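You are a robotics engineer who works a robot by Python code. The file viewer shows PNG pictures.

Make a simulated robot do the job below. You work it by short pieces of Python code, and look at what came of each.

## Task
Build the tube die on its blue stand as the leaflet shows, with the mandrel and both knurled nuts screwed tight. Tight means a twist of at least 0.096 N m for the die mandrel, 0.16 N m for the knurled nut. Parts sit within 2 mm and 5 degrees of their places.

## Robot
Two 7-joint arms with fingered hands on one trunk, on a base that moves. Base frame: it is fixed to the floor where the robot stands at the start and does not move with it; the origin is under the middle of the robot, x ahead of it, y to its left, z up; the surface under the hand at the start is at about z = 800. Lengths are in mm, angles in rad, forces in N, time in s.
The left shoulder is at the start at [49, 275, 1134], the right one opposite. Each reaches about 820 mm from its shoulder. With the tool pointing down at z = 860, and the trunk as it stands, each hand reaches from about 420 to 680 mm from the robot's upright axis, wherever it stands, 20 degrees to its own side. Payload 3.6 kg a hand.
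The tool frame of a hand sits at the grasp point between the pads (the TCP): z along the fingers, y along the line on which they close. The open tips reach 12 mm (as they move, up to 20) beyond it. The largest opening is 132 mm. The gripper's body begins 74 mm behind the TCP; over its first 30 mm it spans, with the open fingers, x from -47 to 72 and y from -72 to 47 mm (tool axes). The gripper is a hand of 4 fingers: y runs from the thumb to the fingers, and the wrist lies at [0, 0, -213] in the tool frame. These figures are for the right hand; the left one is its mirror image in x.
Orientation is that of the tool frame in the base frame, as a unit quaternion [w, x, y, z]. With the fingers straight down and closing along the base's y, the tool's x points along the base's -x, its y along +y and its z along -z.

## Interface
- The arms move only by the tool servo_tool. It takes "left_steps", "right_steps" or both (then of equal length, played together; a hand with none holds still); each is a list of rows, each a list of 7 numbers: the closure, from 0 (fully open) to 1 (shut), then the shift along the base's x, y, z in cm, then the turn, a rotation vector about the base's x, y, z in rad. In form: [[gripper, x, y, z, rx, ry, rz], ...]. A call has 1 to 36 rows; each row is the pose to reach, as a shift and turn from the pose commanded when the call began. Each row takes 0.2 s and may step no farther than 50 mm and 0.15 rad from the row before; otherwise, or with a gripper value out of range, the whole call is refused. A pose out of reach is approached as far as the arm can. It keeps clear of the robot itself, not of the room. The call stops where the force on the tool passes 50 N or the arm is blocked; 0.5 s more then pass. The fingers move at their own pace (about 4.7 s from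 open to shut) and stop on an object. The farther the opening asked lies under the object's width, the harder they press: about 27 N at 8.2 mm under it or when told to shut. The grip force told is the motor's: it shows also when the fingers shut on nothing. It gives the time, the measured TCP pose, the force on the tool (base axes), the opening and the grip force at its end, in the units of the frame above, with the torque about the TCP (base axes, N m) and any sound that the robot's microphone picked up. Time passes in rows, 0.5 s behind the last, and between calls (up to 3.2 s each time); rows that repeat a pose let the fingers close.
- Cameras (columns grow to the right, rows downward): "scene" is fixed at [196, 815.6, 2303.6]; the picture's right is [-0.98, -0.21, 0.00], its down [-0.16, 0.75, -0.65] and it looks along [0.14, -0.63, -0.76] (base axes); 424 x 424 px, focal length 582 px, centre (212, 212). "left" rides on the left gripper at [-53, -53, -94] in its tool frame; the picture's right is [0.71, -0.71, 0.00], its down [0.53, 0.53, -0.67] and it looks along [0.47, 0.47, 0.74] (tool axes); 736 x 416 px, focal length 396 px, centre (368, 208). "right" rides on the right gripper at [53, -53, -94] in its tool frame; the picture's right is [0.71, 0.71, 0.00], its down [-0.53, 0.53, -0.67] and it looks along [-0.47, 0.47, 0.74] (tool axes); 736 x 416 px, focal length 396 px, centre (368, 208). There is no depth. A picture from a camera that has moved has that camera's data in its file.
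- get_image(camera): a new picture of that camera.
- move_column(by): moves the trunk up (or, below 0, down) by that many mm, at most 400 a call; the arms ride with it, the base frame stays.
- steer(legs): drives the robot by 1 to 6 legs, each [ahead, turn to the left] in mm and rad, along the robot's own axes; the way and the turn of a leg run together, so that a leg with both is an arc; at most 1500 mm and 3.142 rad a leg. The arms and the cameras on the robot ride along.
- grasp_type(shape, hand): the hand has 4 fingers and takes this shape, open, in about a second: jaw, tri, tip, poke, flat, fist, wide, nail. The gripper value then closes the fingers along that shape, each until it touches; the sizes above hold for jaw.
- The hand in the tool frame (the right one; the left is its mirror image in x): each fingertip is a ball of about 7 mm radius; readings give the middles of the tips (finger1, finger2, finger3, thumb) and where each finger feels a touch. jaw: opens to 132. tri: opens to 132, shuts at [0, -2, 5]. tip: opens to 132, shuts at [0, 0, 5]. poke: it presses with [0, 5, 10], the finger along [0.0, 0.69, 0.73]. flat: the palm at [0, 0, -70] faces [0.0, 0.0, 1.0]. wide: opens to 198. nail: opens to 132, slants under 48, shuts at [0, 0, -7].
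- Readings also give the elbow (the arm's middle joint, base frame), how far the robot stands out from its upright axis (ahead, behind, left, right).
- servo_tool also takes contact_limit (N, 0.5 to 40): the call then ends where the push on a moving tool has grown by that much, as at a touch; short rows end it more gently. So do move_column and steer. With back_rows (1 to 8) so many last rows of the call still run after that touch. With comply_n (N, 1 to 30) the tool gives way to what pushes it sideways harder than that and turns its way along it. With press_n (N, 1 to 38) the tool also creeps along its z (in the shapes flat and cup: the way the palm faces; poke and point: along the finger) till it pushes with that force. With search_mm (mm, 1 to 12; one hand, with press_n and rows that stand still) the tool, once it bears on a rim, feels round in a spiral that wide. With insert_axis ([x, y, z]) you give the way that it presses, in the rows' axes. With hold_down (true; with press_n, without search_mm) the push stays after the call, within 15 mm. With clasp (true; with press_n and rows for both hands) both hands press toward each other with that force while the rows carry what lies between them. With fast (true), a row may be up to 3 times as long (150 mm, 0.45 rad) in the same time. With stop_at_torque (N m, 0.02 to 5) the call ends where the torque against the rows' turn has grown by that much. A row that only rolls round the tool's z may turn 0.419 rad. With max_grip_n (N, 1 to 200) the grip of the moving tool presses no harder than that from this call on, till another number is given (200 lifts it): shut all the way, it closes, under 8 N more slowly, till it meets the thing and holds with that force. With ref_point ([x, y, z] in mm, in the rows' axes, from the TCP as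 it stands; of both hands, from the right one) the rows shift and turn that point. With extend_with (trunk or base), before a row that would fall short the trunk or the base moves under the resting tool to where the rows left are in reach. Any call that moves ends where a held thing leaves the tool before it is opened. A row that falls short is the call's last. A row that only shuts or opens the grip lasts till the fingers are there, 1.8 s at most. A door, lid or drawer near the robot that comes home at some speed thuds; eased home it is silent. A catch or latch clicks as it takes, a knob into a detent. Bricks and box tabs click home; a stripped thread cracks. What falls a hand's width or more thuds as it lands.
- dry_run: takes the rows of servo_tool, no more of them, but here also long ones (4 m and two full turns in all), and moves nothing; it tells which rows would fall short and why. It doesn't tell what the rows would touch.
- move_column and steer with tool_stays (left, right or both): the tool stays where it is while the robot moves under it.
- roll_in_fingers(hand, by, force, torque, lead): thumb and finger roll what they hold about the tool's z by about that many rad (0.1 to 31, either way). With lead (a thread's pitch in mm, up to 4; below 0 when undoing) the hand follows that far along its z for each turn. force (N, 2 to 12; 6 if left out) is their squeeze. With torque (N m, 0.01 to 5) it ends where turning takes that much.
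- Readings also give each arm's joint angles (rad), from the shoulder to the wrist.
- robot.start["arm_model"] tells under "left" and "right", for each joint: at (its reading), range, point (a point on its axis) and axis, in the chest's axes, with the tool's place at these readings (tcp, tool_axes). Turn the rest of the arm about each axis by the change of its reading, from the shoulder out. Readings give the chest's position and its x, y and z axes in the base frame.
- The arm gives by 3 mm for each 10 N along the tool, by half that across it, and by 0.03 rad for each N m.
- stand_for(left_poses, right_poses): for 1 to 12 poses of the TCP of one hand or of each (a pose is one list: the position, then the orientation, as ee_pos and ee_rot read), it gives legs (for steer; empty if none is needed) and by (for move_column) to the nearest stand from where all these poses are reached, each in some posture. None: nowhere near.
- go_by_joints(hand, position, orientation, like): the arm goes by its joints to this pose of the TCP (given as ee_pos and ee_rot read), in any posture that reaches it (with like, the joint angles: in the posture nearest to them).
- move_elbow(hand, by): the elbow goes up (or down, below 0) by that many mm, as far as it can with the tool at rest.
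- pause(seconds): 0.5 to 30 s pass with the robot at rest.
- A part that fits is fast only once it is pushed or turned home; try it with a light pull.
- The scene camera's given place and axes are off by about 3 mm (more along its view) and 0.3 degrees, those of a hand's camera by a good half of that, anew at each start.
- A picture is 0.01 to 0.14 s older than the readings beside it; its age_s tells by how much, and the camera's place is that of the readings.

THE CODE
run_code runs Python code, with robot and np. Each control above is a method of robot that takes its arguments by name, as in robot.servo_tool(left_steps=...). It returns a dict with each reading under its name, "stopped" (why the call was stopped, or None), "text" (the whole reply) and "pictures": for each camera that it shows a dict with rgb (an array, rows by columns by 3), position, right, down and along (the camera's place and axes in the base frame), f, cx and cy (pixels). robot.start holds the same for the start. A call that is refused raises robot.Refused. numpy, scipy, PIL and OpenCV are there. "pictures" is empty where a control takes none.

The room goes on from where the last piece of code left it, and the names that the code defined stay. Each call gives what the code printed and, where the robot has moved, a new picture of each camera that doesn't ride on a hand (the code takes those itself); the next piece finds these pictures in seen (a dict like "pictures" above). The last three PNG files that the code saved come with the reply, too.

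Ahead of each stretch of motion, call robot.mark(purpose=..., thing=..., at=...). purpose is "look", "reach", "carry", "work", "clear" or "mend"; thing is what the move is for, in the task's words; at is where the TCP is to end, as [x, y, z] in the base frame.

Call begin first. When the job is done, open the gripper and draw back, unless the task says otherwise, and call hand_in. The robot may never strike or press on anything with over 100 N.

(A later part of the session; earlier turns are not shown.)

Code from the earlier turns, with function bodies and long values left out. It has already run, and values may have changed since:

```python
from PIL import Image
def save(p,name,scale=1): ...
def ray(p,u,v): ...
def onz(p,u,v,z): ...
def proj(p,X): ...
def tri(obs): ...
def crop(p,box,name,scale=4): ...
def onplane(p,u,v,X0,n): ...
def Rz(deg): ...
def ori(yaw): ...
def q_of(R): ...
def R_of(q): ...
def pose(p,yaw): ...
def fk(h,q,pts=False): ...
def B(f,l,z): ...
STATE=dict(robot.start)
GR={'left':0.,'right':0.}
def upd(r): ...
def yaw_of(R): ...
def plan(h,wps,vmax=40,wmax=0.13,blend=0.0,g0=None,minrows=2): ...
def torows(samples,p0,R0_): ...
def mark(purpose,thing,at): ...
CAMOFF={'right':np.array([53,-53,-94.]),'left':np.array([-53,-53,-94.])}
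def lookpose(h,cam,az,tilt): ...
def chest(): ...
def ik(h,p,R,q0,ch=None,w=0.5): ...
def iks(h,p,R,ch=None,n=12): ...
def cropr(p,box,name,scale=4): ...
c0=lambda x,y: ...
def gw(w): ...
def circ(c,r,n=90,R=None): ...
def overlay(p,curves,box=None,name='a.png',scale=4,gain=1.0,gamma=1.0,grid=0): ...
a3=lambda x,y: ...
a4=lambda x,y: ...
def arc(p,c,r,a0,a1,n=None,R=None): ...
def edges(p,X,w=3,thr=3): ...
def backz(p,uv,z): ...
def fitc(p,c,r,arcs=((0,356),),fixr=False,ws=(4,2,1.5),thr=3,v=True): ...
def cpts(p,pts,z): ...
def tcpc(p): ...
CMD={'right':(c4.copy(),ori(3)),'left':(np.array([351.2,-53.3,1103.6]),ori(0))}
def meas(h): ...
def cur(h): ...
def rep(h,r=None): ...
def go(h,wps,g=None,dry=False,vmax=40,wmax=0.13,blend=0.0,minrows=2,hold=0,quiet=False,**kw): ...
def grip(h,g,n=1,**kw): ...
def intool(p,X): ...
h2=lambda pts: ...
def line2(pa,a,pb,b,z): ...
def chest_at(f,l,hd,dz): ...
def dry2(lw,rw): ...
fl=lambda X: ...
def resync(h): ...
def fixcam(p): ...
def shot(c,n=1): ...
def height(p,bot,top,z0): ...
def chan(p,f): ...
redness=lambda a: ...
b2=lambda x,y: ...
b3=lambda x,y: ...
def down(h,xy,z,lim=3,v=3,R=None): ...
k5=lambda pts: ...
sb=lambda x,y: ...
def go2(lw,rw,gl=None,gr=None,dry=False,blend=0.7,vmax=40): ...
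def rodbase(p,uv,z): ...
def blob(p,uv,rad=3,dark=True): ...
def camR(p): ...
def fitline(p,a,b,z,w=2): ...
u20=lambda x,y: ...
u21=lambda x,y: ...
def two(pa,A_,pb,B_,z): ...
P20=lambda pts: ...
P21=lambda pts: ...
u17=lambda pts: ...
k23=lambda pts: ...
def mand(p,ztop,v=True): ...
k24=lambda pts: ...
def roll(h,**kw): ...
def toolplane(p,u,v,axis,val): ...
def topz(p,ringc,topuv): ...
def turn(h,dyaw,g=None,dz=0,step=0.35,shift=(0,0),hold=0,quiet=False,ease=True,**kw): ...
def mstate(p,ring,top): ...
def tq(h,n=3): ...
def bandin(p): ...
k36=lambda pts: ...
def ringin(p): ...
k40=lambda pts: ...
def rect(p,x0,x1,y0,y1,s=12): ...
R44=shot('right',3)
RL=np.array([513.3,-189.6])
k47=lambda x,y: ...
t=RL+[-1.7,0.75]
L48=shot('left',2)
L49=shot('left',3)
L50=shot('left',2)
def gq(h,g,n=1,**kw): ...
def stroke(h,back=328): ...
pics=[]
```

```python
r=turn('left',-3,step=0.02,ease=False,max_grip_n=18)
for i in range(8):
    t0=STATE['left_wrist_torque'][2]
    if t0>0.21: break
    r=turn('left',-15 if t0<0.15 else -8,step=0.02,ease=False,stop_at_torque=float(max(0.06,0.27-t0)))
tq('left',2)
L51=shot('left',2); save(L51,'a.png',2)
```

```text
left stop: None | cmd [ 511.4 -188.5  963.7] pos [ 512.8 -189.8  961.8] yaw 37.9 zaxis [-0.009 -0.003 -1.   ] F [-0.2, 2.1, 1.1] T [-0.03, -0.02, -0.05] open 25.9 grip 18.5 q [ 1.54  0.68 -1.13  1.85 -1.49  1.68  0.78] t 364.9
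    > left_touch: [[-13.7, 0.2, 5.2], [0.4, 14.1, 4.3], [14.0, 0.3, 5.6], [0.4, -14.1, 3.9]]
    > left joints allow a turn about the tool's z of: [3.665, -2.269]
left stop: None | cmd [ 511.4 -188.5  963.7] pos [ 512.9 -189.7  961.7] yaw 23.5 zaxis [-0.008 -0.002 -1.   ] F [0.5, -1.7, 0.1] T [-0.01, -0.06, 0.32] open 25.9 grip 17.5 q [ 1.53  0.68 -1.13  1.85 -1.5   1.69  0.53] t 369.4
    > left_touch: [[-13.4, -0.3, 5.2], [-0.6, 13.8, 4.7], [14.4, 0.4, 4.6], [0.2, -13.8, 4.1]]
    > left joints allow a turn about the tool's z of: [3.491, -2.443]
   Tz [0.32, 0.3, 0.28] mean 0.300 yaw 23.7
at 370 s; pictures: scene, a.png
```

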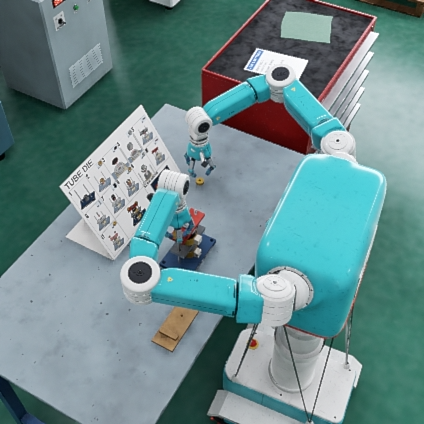

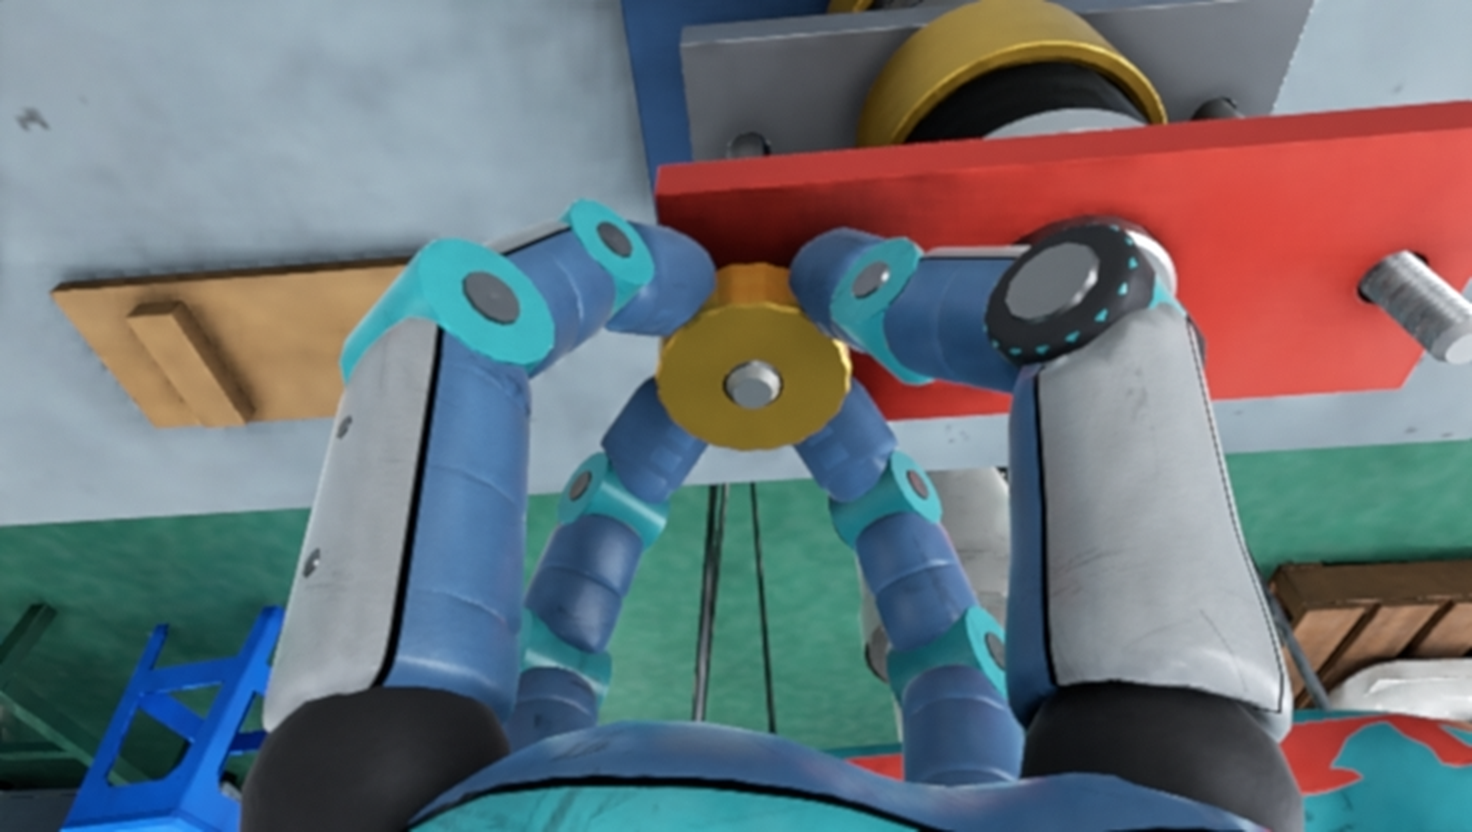

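```python
mark('clear','knurled nut',B(470,150,990))
gq('left',gw(40))
p0=CMD['left'][0]
wps=[([p0[0],p0[1],1000],None),(B(470,150,990),ori(135))]
if go('left',wps,dry=True,blend=0.4)['text'].startswith('every'): go('left',wps,blend=0.4)
L52=shot('left',3); save(L52,'a.png',2)
t=np.array([532.3,-546.6])
mark('reach','knurled nut',[*t,813.5])
go('right',[([*t,840],None),([*t,813.5],None)],g=gw(44),vmax=20,hold=1)
R45=shot('right',3)
nh1=fitc(R44,[*t,813],4.1,ws=(3,1)); nh2=fitc(R45,[*t,813],4.1,ws=(6,3,1)); print(tri([(R44,*proj(R44,nh1[0])),(R45,*proj(R45,nh2[0]))]))
overlay(R45,[circ(*nh2)],(250,50,490,260),'b.png',4)
```

```text
18 every row is in reach
left stop: None | cmd [493.3   6.  990. ] pos [493.1   6.1 987.7] yaw 135.3 zaxis [ 0.002 -0.005 -1.   ] F [1.4, -0.3, 0.0] T [-0.05, 0.01, -0.02] open 40.7 grip 0.0 q [ 1.42  1.36 -1.05  2.28 -1.31  1.61  2.24] t 375.7
    > left joints allow a turn about the tool's z of: [5.236, -0.698]
right stop: None | cmd [ 532.3 -546.6  813.5] pos [ 532.4 -547.7  813. ] yaw -110.3 zaxis [-0.001  0.002 -1.   ] F [0.3, 0.2, -0.1] T [0.0, 0.01, 0.02] open 43.7 grip 0.0 q [ 1.41  1.01 -1.56  1.63 -1.55  1.22 -2.09] t 377.0
    > right joints allow a turn about the tool's z of: [5.061, -0.873]
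  circle [ 532.46  -546.831  813.   ] r 4.11 n 89 mad 0.04
  circle [ 532.766 -546.92   813.   ] r 4.21 n 76 mad 0.06
(array([ 532.453, -546.541,  813.561]), [np.float64(0.12838846667297704), np.float64(0.12838846667278228)])
at 377 s; pictures: scene, a.png, b.png
```

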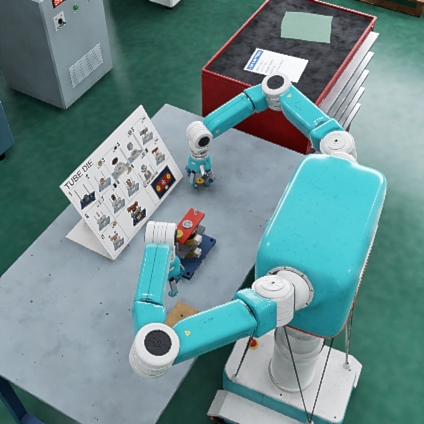

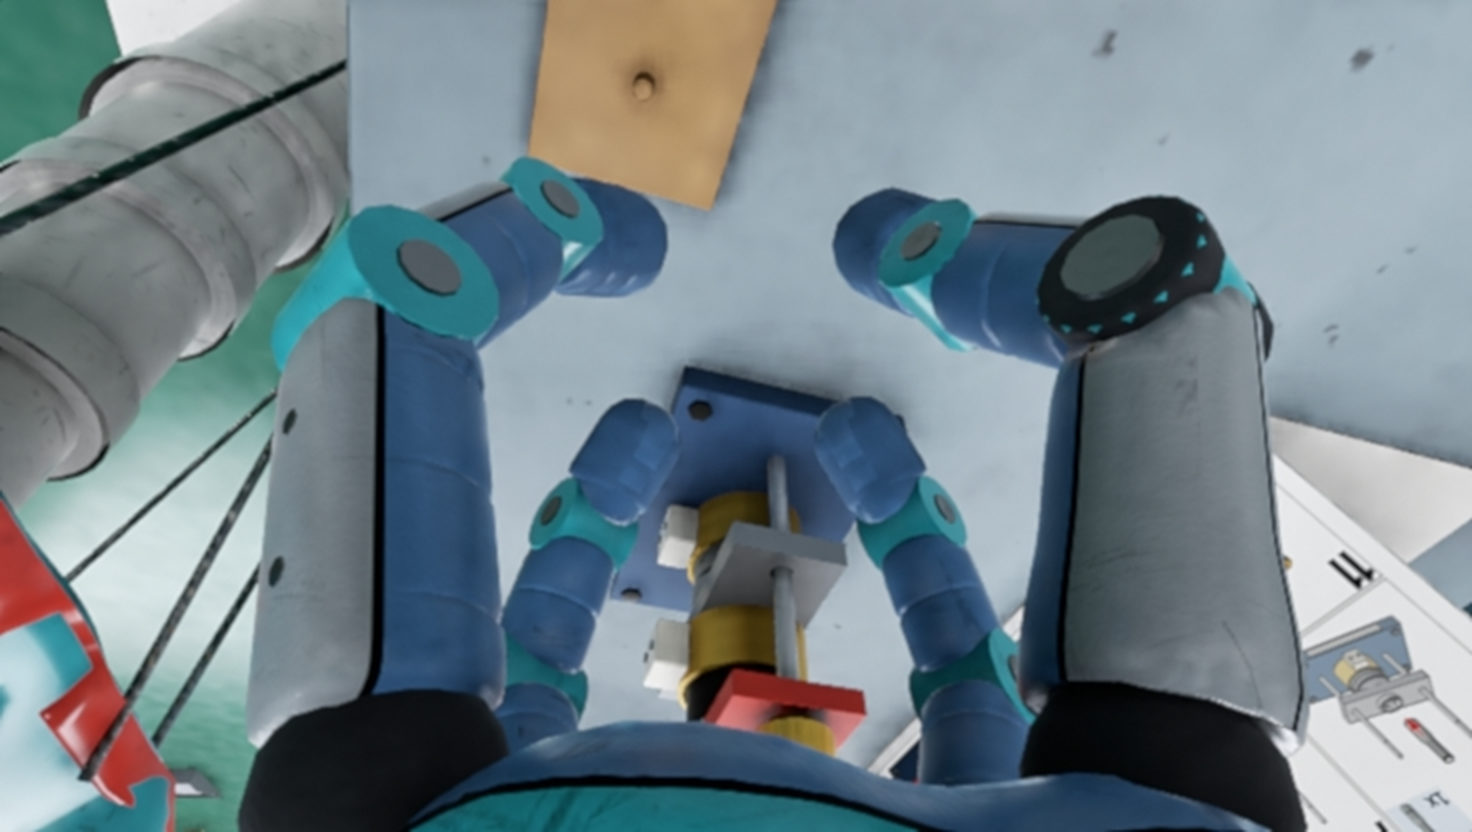

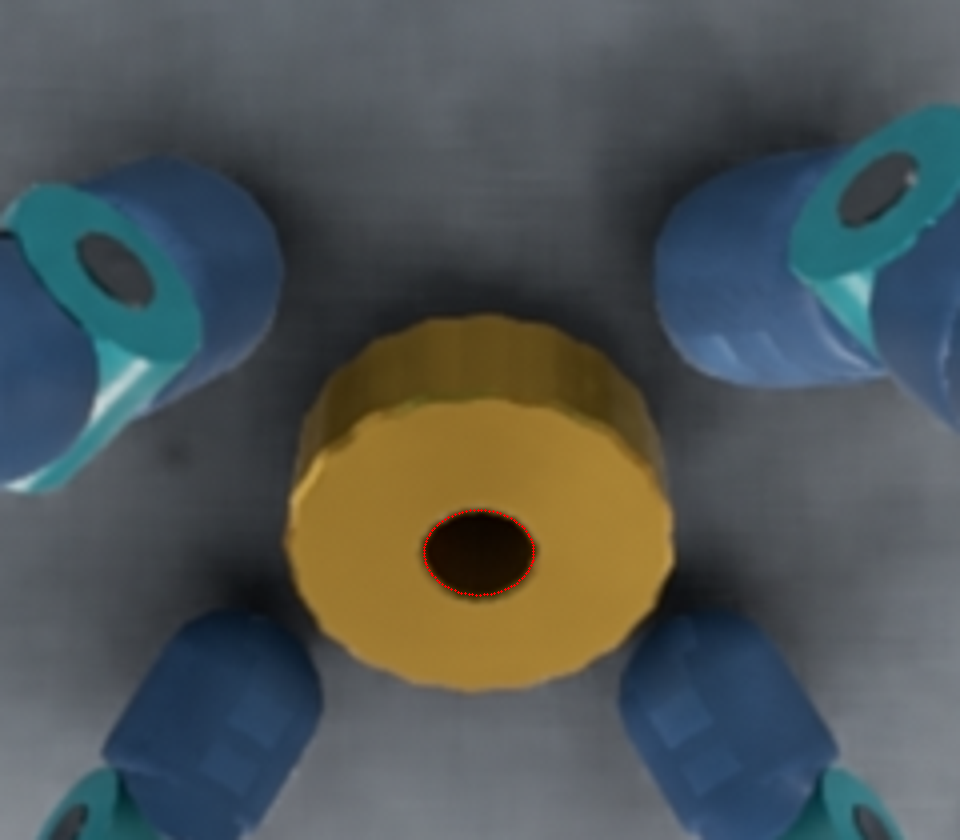

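```python
grip('right',1,3,max_grip_n=16)
RR=np.array([483.2,-288.5])
mark('carry','knurled nut',[*RR,967])
if 22<STATE['right_opening']<31:
    wps=[([*t,880],None),([490,-340,1015],ori(305)),([*RR,1013],ori(315))]
    if go('right',wps,dry=True,blend=0.7,vmax=35)['text'].startswith('every'): go('right',wps,blend=0.7,vmax=35)
R46=shot('right',3); overlay(R46,[],(250,10,490,260),'a.png',5)
print(R46['pos0']-R46['R'].apply(CAMOFF['right'])-R46['cmd'],camR(R46).apply([0,0,1]))
```

```text
right stop: None | cmd [ 532.3 -546.6  813.5] pos [ 531.7 -547.5  814.8] yaw -110.4 zaxis [ 0.002  0.001 -1.   ] F [-0.6, -0.5, -0.8] T [0.01, 0.0, -0.02] open 23.3 grip 10.7 q [ 1.41  1.01 -1.56  1.63 -1.55  1.22 -2.09] t 378.8
    > left_mean force: [-0.16, -0.05, -0.11]
    > right_mean force: [-0.13, 0.19, -0.01]
    > right_touch: [[15.6, 0.3, 5.3], [0.2, 13.9, 5.6], [-13.3, -0.3, 5.0], [-0.4, -13.7, 5.4]]
    > right joints allow a turn about the tool's z of: [5.061, -0.873]
    tips [[19.2, 0.1, 5.1], [0.2, 18.7, 5.4], [-17.1, 0.3, 5.9], [-0.5, -17.9, 5.1]]
13 every row is in reach
right stop: None | cmd [ 483.2 -288.5 1013. ] pos [ 482.6 -288.5 1015.3] yaw -45.0 zaxis [-0.001  0.003 -1.   ] F [1.5, -1.0, -0.6] T [0.0, 0.01, -0.02] open 23.3 grip 16.0 q [ 1.84  0.6  -1.31  1.72 -1.27  1.56 -2.62] t 381.9
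    > right_touch: [[16.1, 0.0, 5.1], [-0.5, 14.5, 5.5], [-12.8, 0.2, 5.3], [-0.3, -13.3, 5.2]]
    > right joints allow a turn about the tool's z of: [6.283, -0.349]
[-0.548  0.109  3.219] [-0.001  0.003 -1.   ]
at 382 s; pictures: scene, a.png
```

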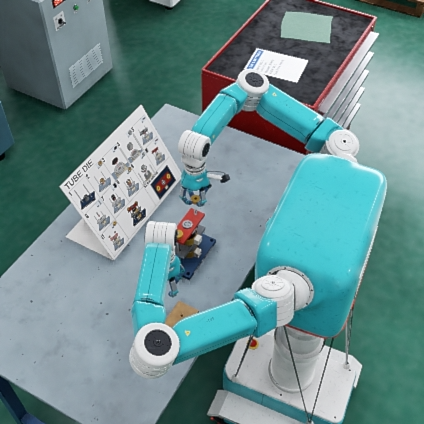

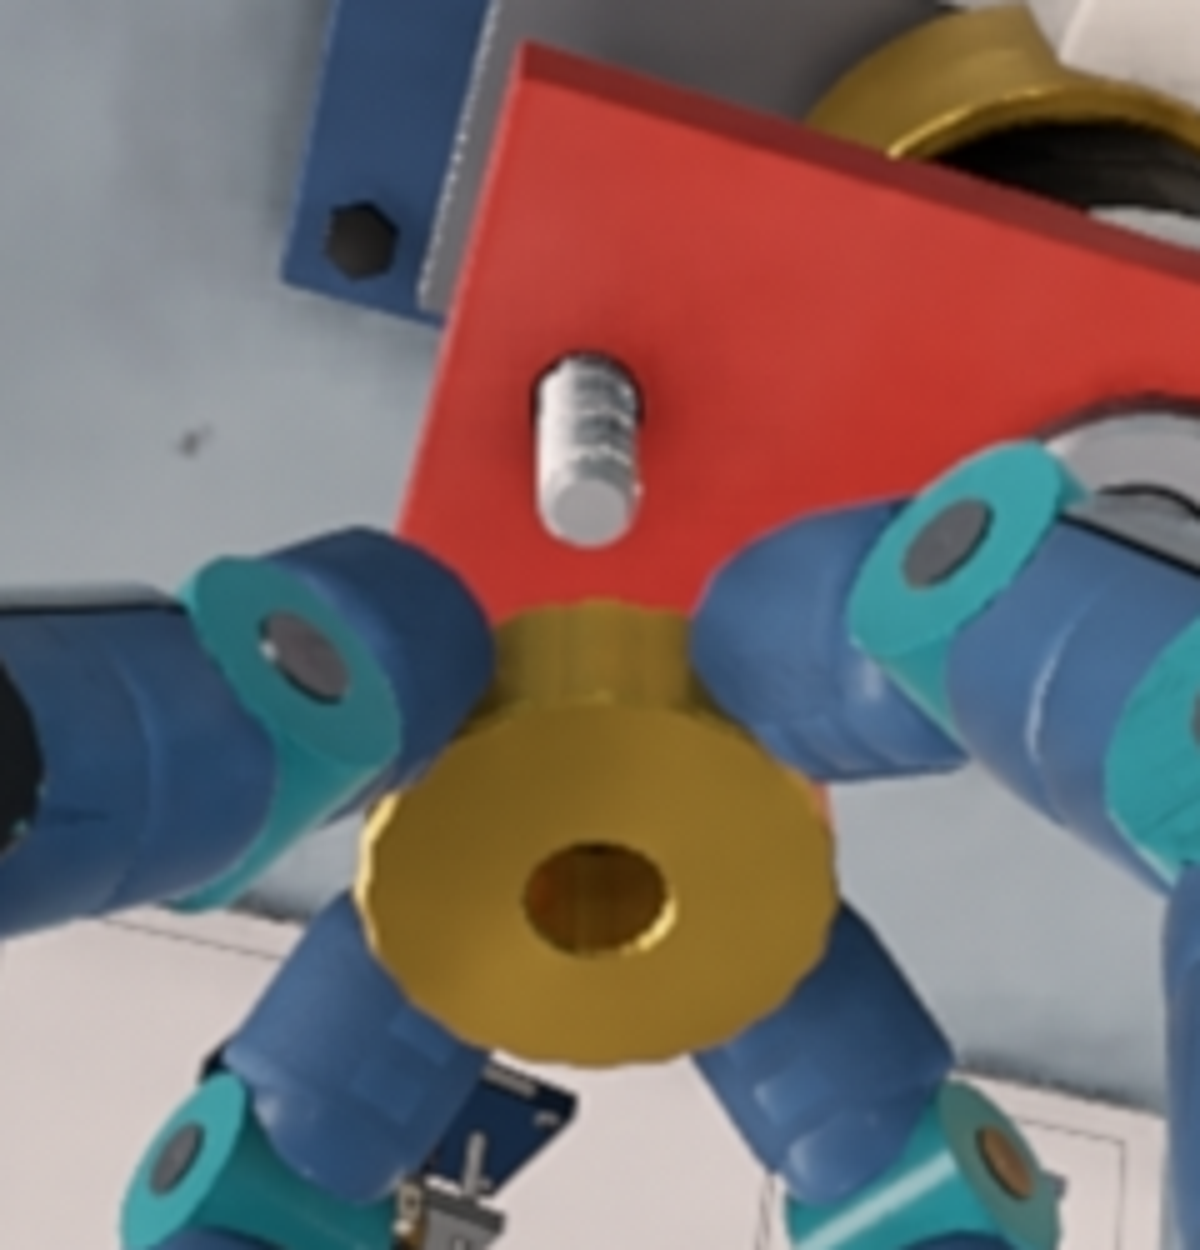

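```python
k46=lambda x,y:(250+x/5,10+y/5)
rod=onz(R46,*k46(588,515),961.8); print(rod,onz(R46,*k46(588,404),943.8))
no=cpts(R46,[k46(*x) for x in [(354,875),(839,880),(598,1068),(600,695)]],1012); nh=cpts(R46,[k46(*x) for x in [(521,900),(677,900),(598,840),(598,958)]],1012.5); print(no,nh)
nc=(no[0]+nh[0])/2; t=RR+(rod-nc)[:2]; print(t,intool(R46,nc)); assert np.linalg.norm(t-RR)<4
go('right',[([*t,998],None),([*t,982],None)],vmax=10,quiet=True)
down('right',t,958,lim=2.5,v=1.5)
R47=shot('right',3); overlay(R47,[],(250,10,490,260),'a.png',4)
```

```text
[ 484.841 -288.644  961.8  ] [ 483.85  -288.601  943.8  ]
(array([ 483.741, -288.239, 1012.   ]), np.float64(14.865902016506249)) (array([ 483.659, -288.082, 1012.5  ]), np.float64(4.750495230280222))
[ 484.341 -288.983] [-0.115  0.593  0.75 ]
right stop: stopped in row 15 (right hand): the force on the tool changed by as much as was asked; the commanded pose now lies on the row's line, as far along as the tool got | cmd [ 484.3 -289.   966.7] pos [ 483.4 -290.   967.2] yaw -45.2 zaxis [-0.001  0.003 -1.   ] F [0.0, 1.6, -1.0] T [0.01, -0.01, 0.01] open 23.2 grip 16.2 q [ 1.77  0.58 -1.36  1.76 -1.36  1.49 -2.6 ] t 387.0
    > right_touch: [[14.9, -0.3, 5.0], [0.6, 13.7, 4.9], [-12.8, -0.2, 4.6], [0.4, -13.8, 4.6]]
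    > right joints allow a turn about the tool's z of: [6.283, -0.349]
    > stopped in row 15 (right hand): the force on the tool changed by as much as was asked; the commanded pose now lies on the row's line, as far along as the tool got
at 387 s; pictures: scene, a.png
```

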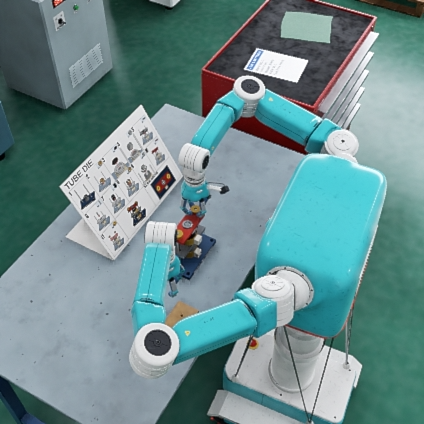

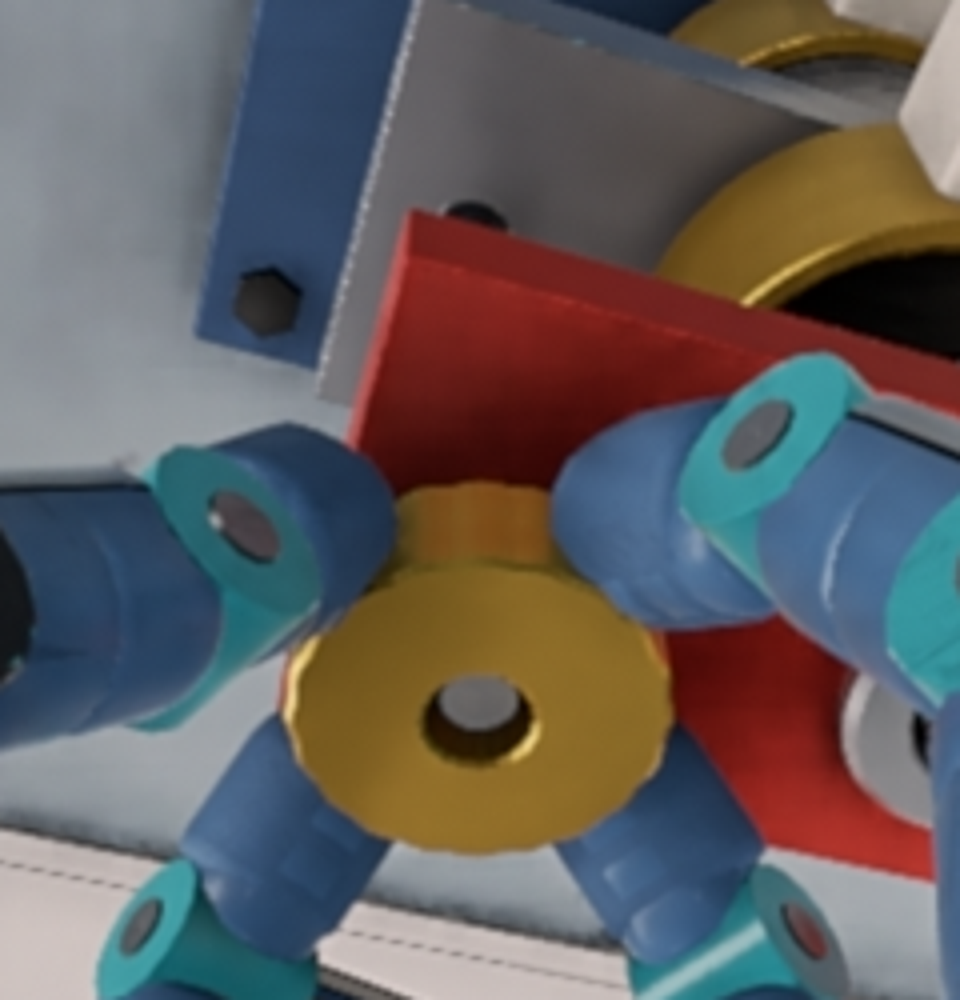

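```python
mark('work','knurled nut',[*t,961.5])
r=turn('right',-312,dz=-1.4,shift=(0,0.3),step=0.22,stop_at_torque=0.09,max_grip_n=7)
pics=[shot('right',1)]
for i in range(3):
    if r['stopped'] or np.linalg.norm(STATE['right_ft_force'])>7: break
    r=stroke('right',318); pics.append(shot('right',1))
Image.fromarray(np.hstack([p['rgb'][60:260,275:465] for p in pics]).astype(np.uint8)).resize((190*len(pics)*2,400),Image.BICUBIC).save('b.png')
```

```text
right stop: None | cmd [ 484.3 -288.7  965.3] pos [ 484.3 -289.1  966.2] yaw 2.6 zaxis [ 0.002  0.004 -1.   ] F [1.1, -2.3, 0.6] T [-0.01, 0.0, 0.04] open 23.5 grip 7.4 q [ 2.27  0.52 -1.98  1.75 -0.86  0.98  2.58] t 392.7
    > right_touch: [[14.5, 0.4, 4.9], [-0.1, 13.9, 4.6], [-12.6, 0.1, 4.9], [0.1, -13.8, 5.0]]
    > right joints allow a turn about the tool's z of: [1.222, -5.76]
right stop: None | cmd [ 484.3 -288.7  964.2] pos [ 483.9 -289.5  963.6] yaw 2.5 zaxis [-0.     0.002 -1.   ] F [-0.4, 1.8, 0.1] T [0.01, -0.01, 0.02] open 23.0 grip 5.8 q [ 2.26  0.53 -1.97  1.76 -0.88  0.99  2.6 ] t 404.5
    > right_touch: [[14.2, 0.1, 4.8], [0.3, 13.5, 5.4], [-14.2, -0.1, 5.1], [-0.2, -14.4, 5.3]]
    > right joints allow a turn about the tool's z of: [1.222, -5.76]
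right stop: None | cmd [ 484.3 -288.7  963.1] pos [ 483.  -288.2  963.2] yaw 2.4 zaxis [-0.006  0.004 -1.   ] F [-0.7, 0.8, 0.6] T [-0.04, 0.01, 0.05] open 23.6 grip 7.8 q [ 2.24  0.53 -1.96  1.75 -0.89  1.    2.61] t 415.9
    > right_touch: [[14.3, 0.6, 5.0], [0.3, 14.2, 5.1], [-14.0, 0.7, 5.2], [0.0, -14.3, 4.8]]
    > right joints allow a turn about the tool's z of: [1.047, -5.76]
right stop: None | cmd [ 484.3 -288.7  962. ] pos [ 482.1 -288.5  962.2] yaw 2.6 zaxis [ 0.  0. -1.] F [-0.4, 1.8, -0.6] T [0.05, -0.04, 0.0] open 24.1 grip 5.6 q [ 2.23  0.54 -1.94  1.76 -0.92  1.01  2.63] t 427.7
    > right_touch: [[13.8, -1.5, 5.2], [1.6, 13.5, 5.7], [-14.0, 1.2, 5.3], [-0.7, -13.8, 4.5]]
    > right joints allow a turn about the tool's z of: [1.047, -5.76]
at 428 s; pictures: scene, b.png
```

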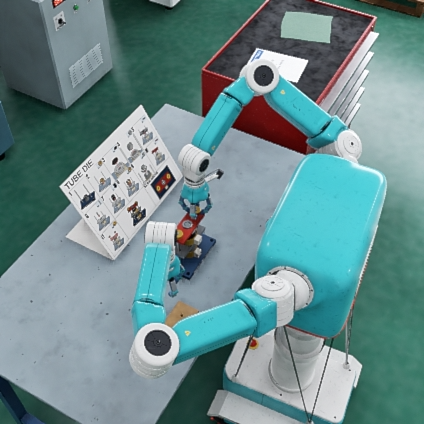

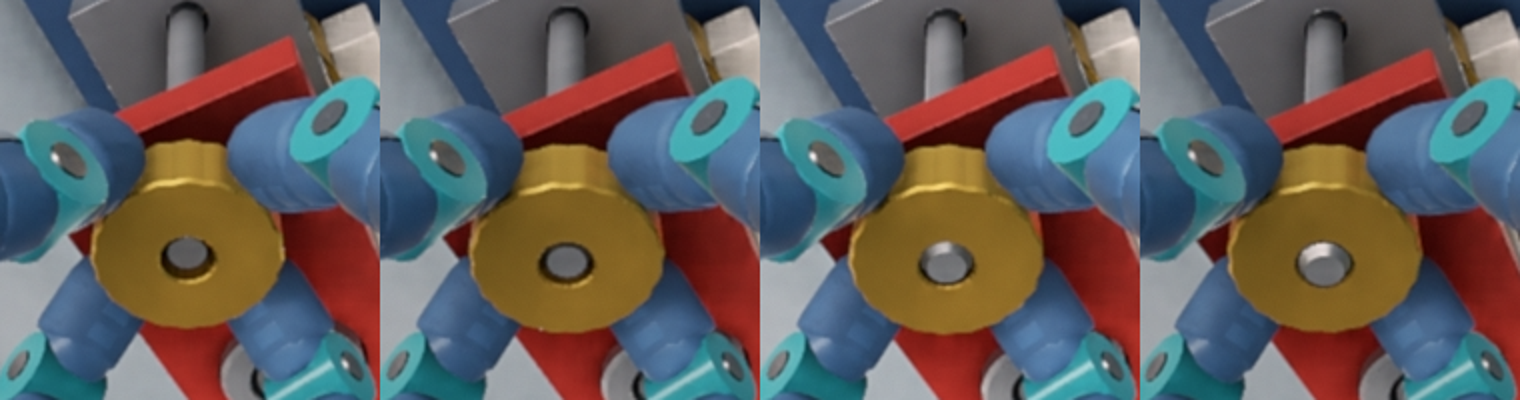

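```python
gq('right',gw(36))
r=turn('right',300,step=0.41,quiet=True)
gq('right',1,1,max_grip_n=14)
r=turn('right',-110,dz=-0.4,step=0.15,stop_at_torque=0.1)
if not r['stopped']: r=turn('right',-115,dz=-0.4,step=0.06,stop_at_torque=0.12,ease=False)
R48=shot('right',2); save(R48,'a.png',2)
```

```text
right stop: None | cmd [ 484.3 -288.7  961.6] pos [ 482.4 -288.7  962.4] yaw -167.3 zaxis [-0.004 -0.    -1.   ] F [-1.7, 0.9, 0.4] T [0.05, -0.01, 0.05] open 20.9 grip 13.9 q [ 1.87  0.59 -1.49  1.76 -1.28  1.37 -0.49] t 436.6
    > right_touch: [[14.3, 0.3, 5.5], [0.7, 14.5, 5.4], [-13.3, -0.4, 5.0], [0.2, -14.3, 5.9]]
    > right joints allow a turn about the tool's z of: [4.363, -2.443]
turned -54.1
right stop: stopped in row 17 (right hand): the torque grew by the amount asked; the commanded pose is now the measured one | cmd [ 484.3 -288.7  961.4] pos [ 482.5 -288.6  962. ] yaw 138.7 zaxis [ 0.001  0.002 -1.   ] F [0.6, 0.9, 0.0] T [0.04, -0.02, 0.11] open 21.0 grip 13.6 q [ 1.94  0.59 -1.59  1.76 -1.22  1.29  0.43] t 440.6
    > right_touch: [[14.3, -0.2, 5.6], [0.6, 14.4, 5.3], [-14.1, -0.3, 4.7], [0.4, -13.7, 4.9]]
    > right joints allow a turn about the tool's z of: [3.491, -3.491]
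    > stopped in row 17 (right hand): the torque grew by the amount asked; the commanded pose is now the measured one
at 441 s; pictures: scene, a.png
```

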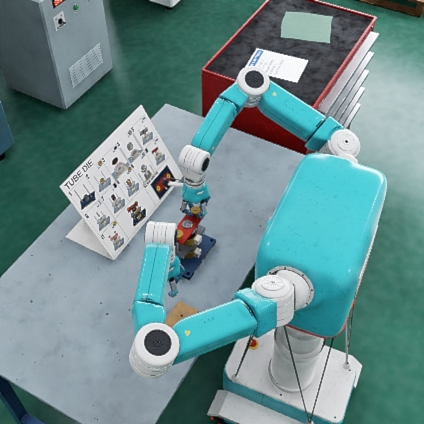

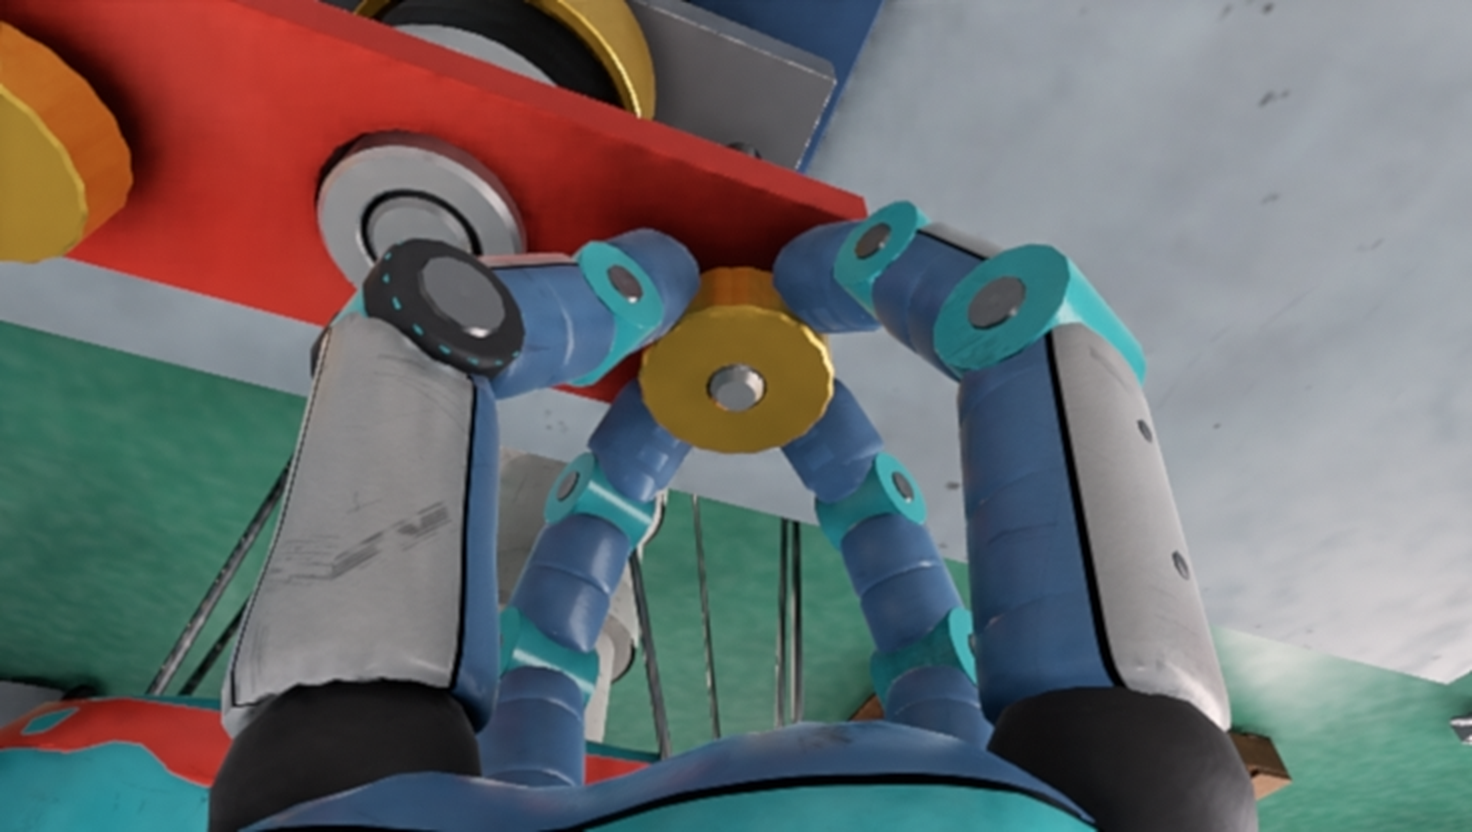

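```python
for i in range(6):
    t0=STATE['right_wrist_torque'][2]
    if t0>0.22: break
    r=turn('right',-12,step=0.02,ease=False,stop_at_torque=float(max(0.07,0.28-t0)),max_grip_n=18)
tq('right',2)
```

```text
turned -10.1
right stop: stopped in row 11 (right hand): the torque grew by the amount asked; the commanded pose is now the measured one | cmd [ 484.3 -288.7  961.4] pos [ 482.2 -287.7  961.1] yaw 128.6 zaxis [ 0.003  0.005 -1.   ] F [-0.1, 0.6, 0.8] T [0.0, -0.05, 0.22] open 21.1 grip 18.5 q [ 1.95  0.59 -1.6   1.76 -1.21  1.27  0.6 ] t 446.2
    > right_touch: [[14.0, 1.0, 5.4], [-1.1, 14.1, 3.9], [-14.0, -1.6, 4.8], [0.9, -14.3, 5.4]]
    > right joints allow a turn about the tool's z of: [3.316, -3.665]
    > stopped in row 11 (right hand): the torque grew by the amount asked; the commanded pose is now the measured one
turned -1.4
right stop: stopped in row 3 (right hand): the torque grew by the amount asked; the commanded pose is now the measured one | cmd [ 484.3 -288.7  961.4] pos [ 482.2 -287.7  961.1] yaw 127.2 zaxis [ 0.003  0.005 -1.   ] F [1.3, 1.5, 0.3] T [-0.01, -0.05, 0.23] open 21.3 grip 17.7 q [ 1.95  0.6  -1.6   1.77 -1.22  1.27  0.62] t 447.3
    > right_touch: [[13.1, 1.5, 5.5], [-1.2, 14.3, 4.7], [-13.6, -1.0, 4.7], [0.1, -13.9, 5.1]]
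    > right joints allow a turn about the tool's z of: [3.316, -3.665]
    > stopped in row 3 (right hand): the torque grew by the amount asked; the commanded pose is now the measured one
   Tz [0.23, 0.22, 0.22] mean 0.223 yaw 127.1
at 448 s; pictures: scene
```

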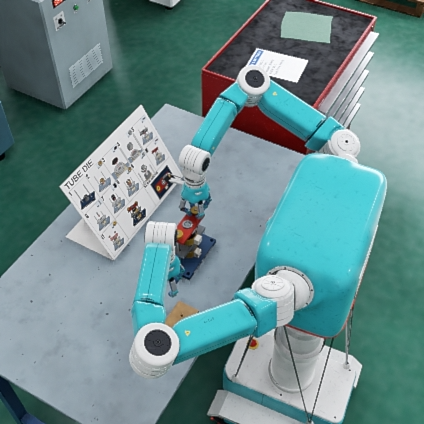

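```python
mark('clear','knurled nut',B(470,-270,1050))
gq('right',gw(38))
p0=CMD['right'][0]
go('right',[([p0[0],p0[1],1020],None)],vmax=25,quiet=True)
R49=shot('right',3)
go2([(B(480,130,1050),None)],[(B(470,-270,1050),ori(8))],gl=0,gr=0)
R50=shot('right',2);R50=shot('right',4);L53=shot('left',4)
cropr(R50,(220,60,520,370),'a.png',4); cropr(L53,(220,60,520,370),'b.png',4); save(R49,'c.png',2)
```

```text
19 every row is in reach
left stop: None | cmd [ 497.  -16. 1050.] pos [ 497.8  -16.4 1049.1] yaw 135.2 zaxis [ 0.007 -0.003 -1.   ] F [0.1, 0.7, -0.8] T [-0.02, 0.04, -0.03] open 131.2 grip 0.0 q [ 1.56  1.29 -1.    2.17 -1.19  1.73  2.28] t 455.0
    > left joints allow a turn about the tool's z of: [5.236, -0.698]
    > right joints allow a turn about the tool's z of: [1.047, -5.934]
right stop: None | cmd [ 370.5 -395.6 1050. ] pos [ 368.9 -395.1 1049.9] yaw 7.2 zaxis [ 0.006 -0.004 -1.   ] F [-0.3, -0.4, 0.1] T [0.02, -0.02, 0.02] open 131.5 grip 0.1 q [ 2.42  1.09 -1.88  2.26 -0.9   1.17  2.59] t 455.0
    > left joints allow a turn about the tool's z of: [5.236, -0.698]
    > right joints allow a turn about the tool's z of: [1.047, -5.934]
at 455 s; pictures: scene, a.png, b.png, c.png
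```

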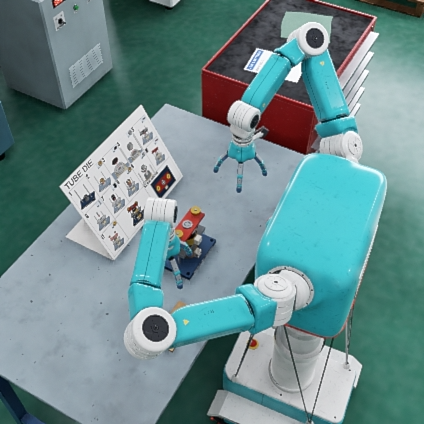

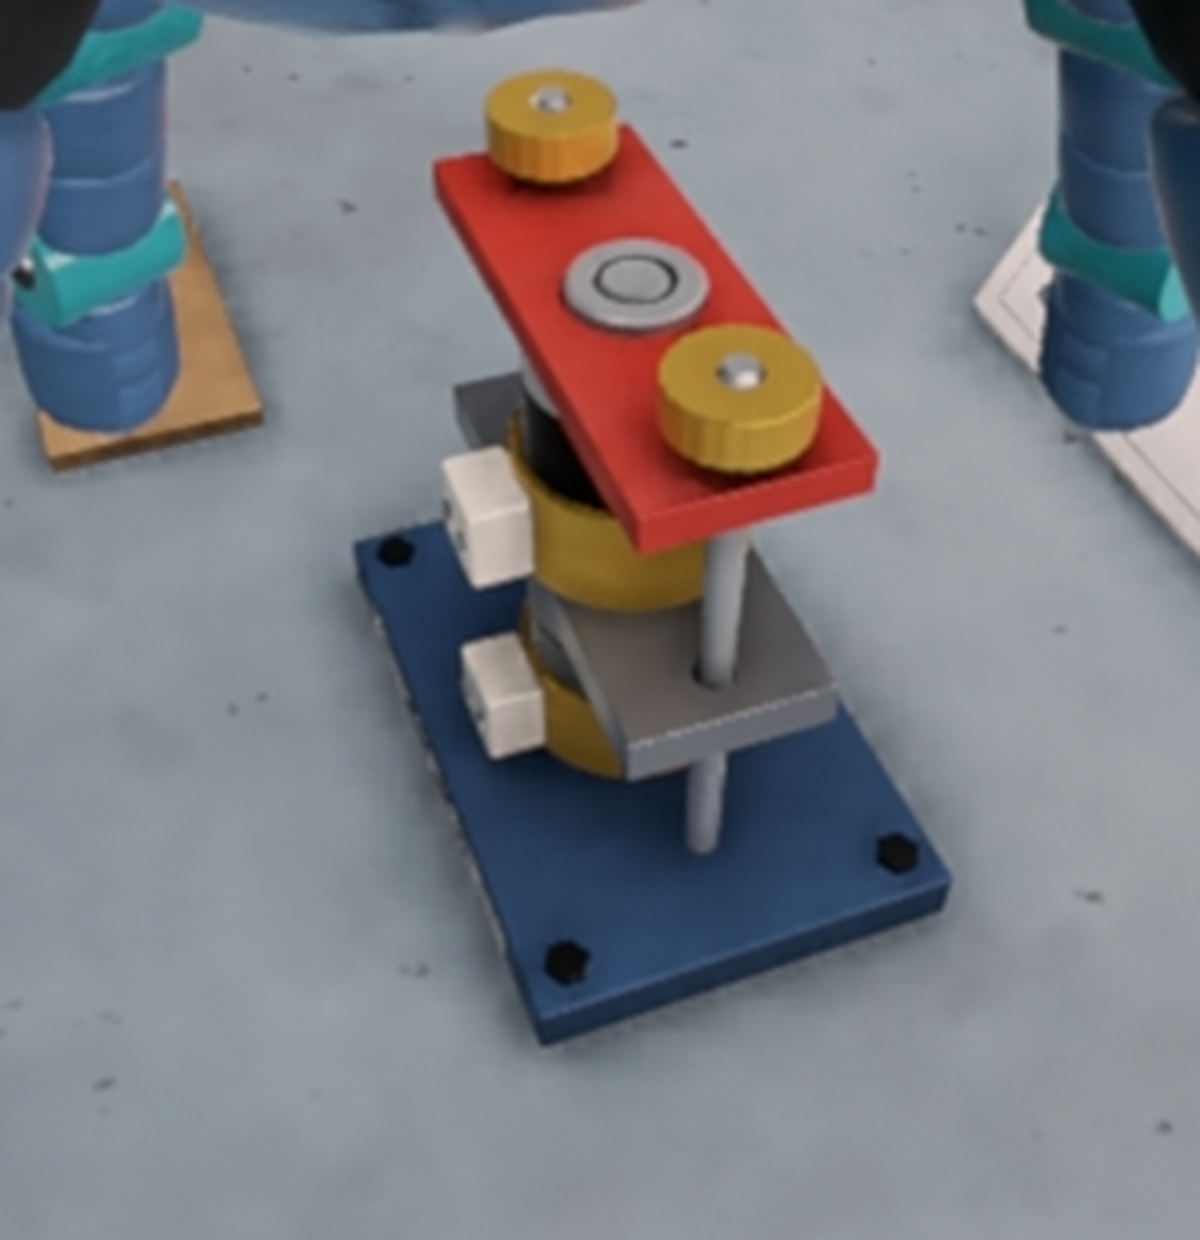

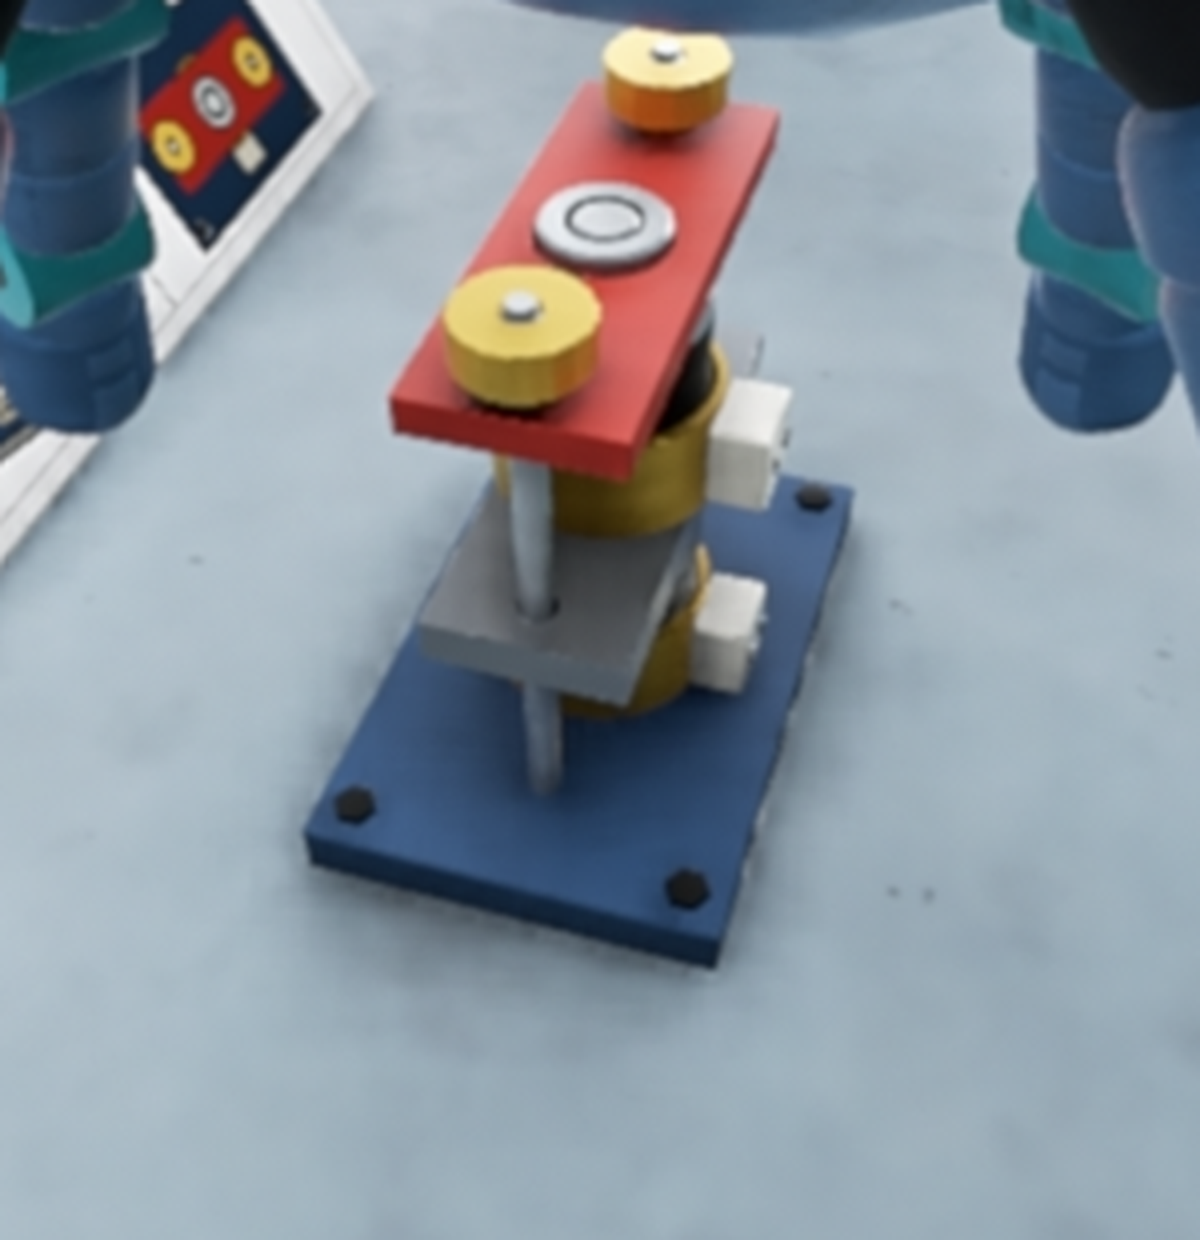

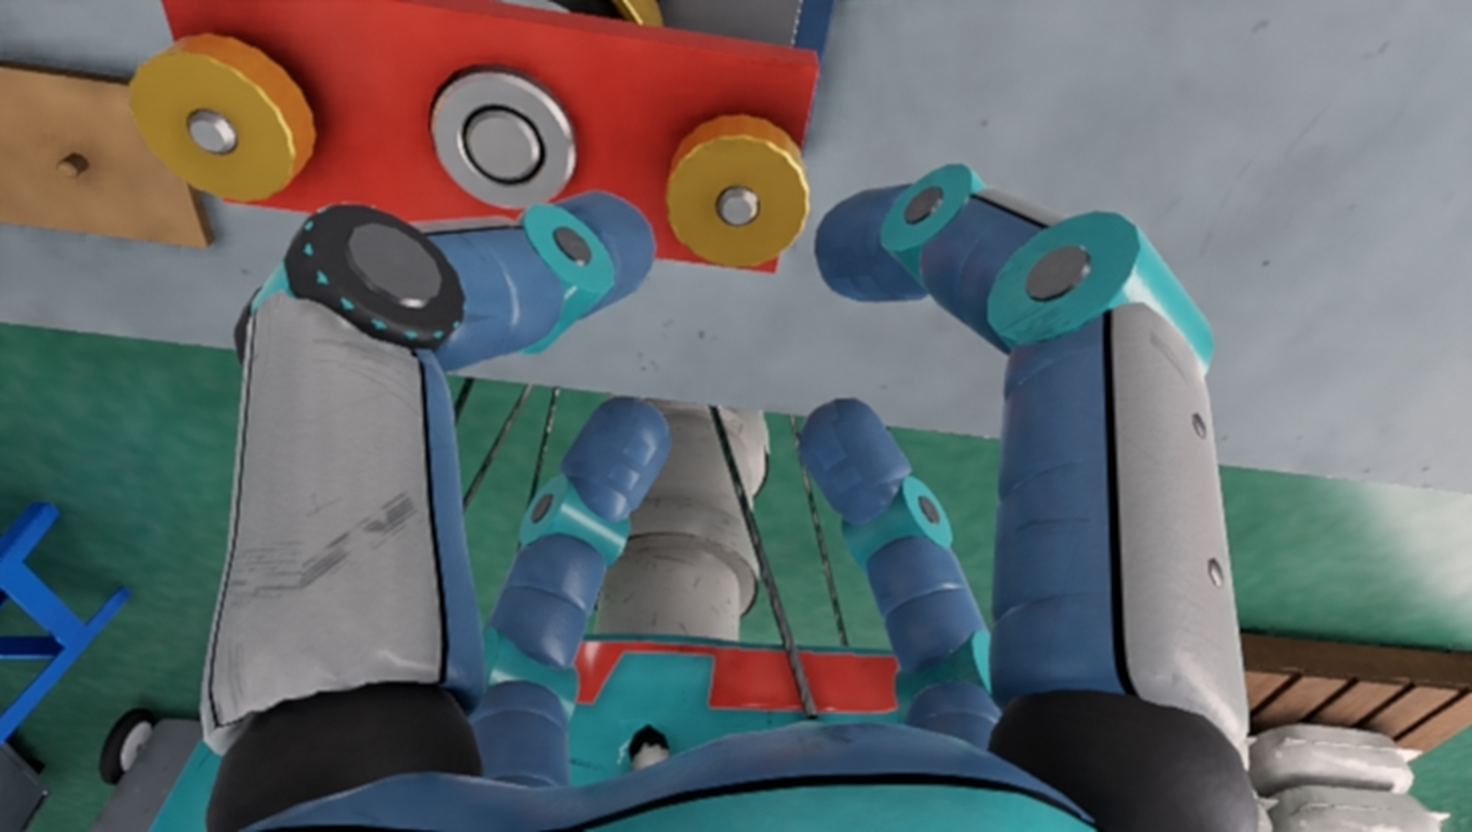

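Request:
hand_in()

```text
Handed in.
```

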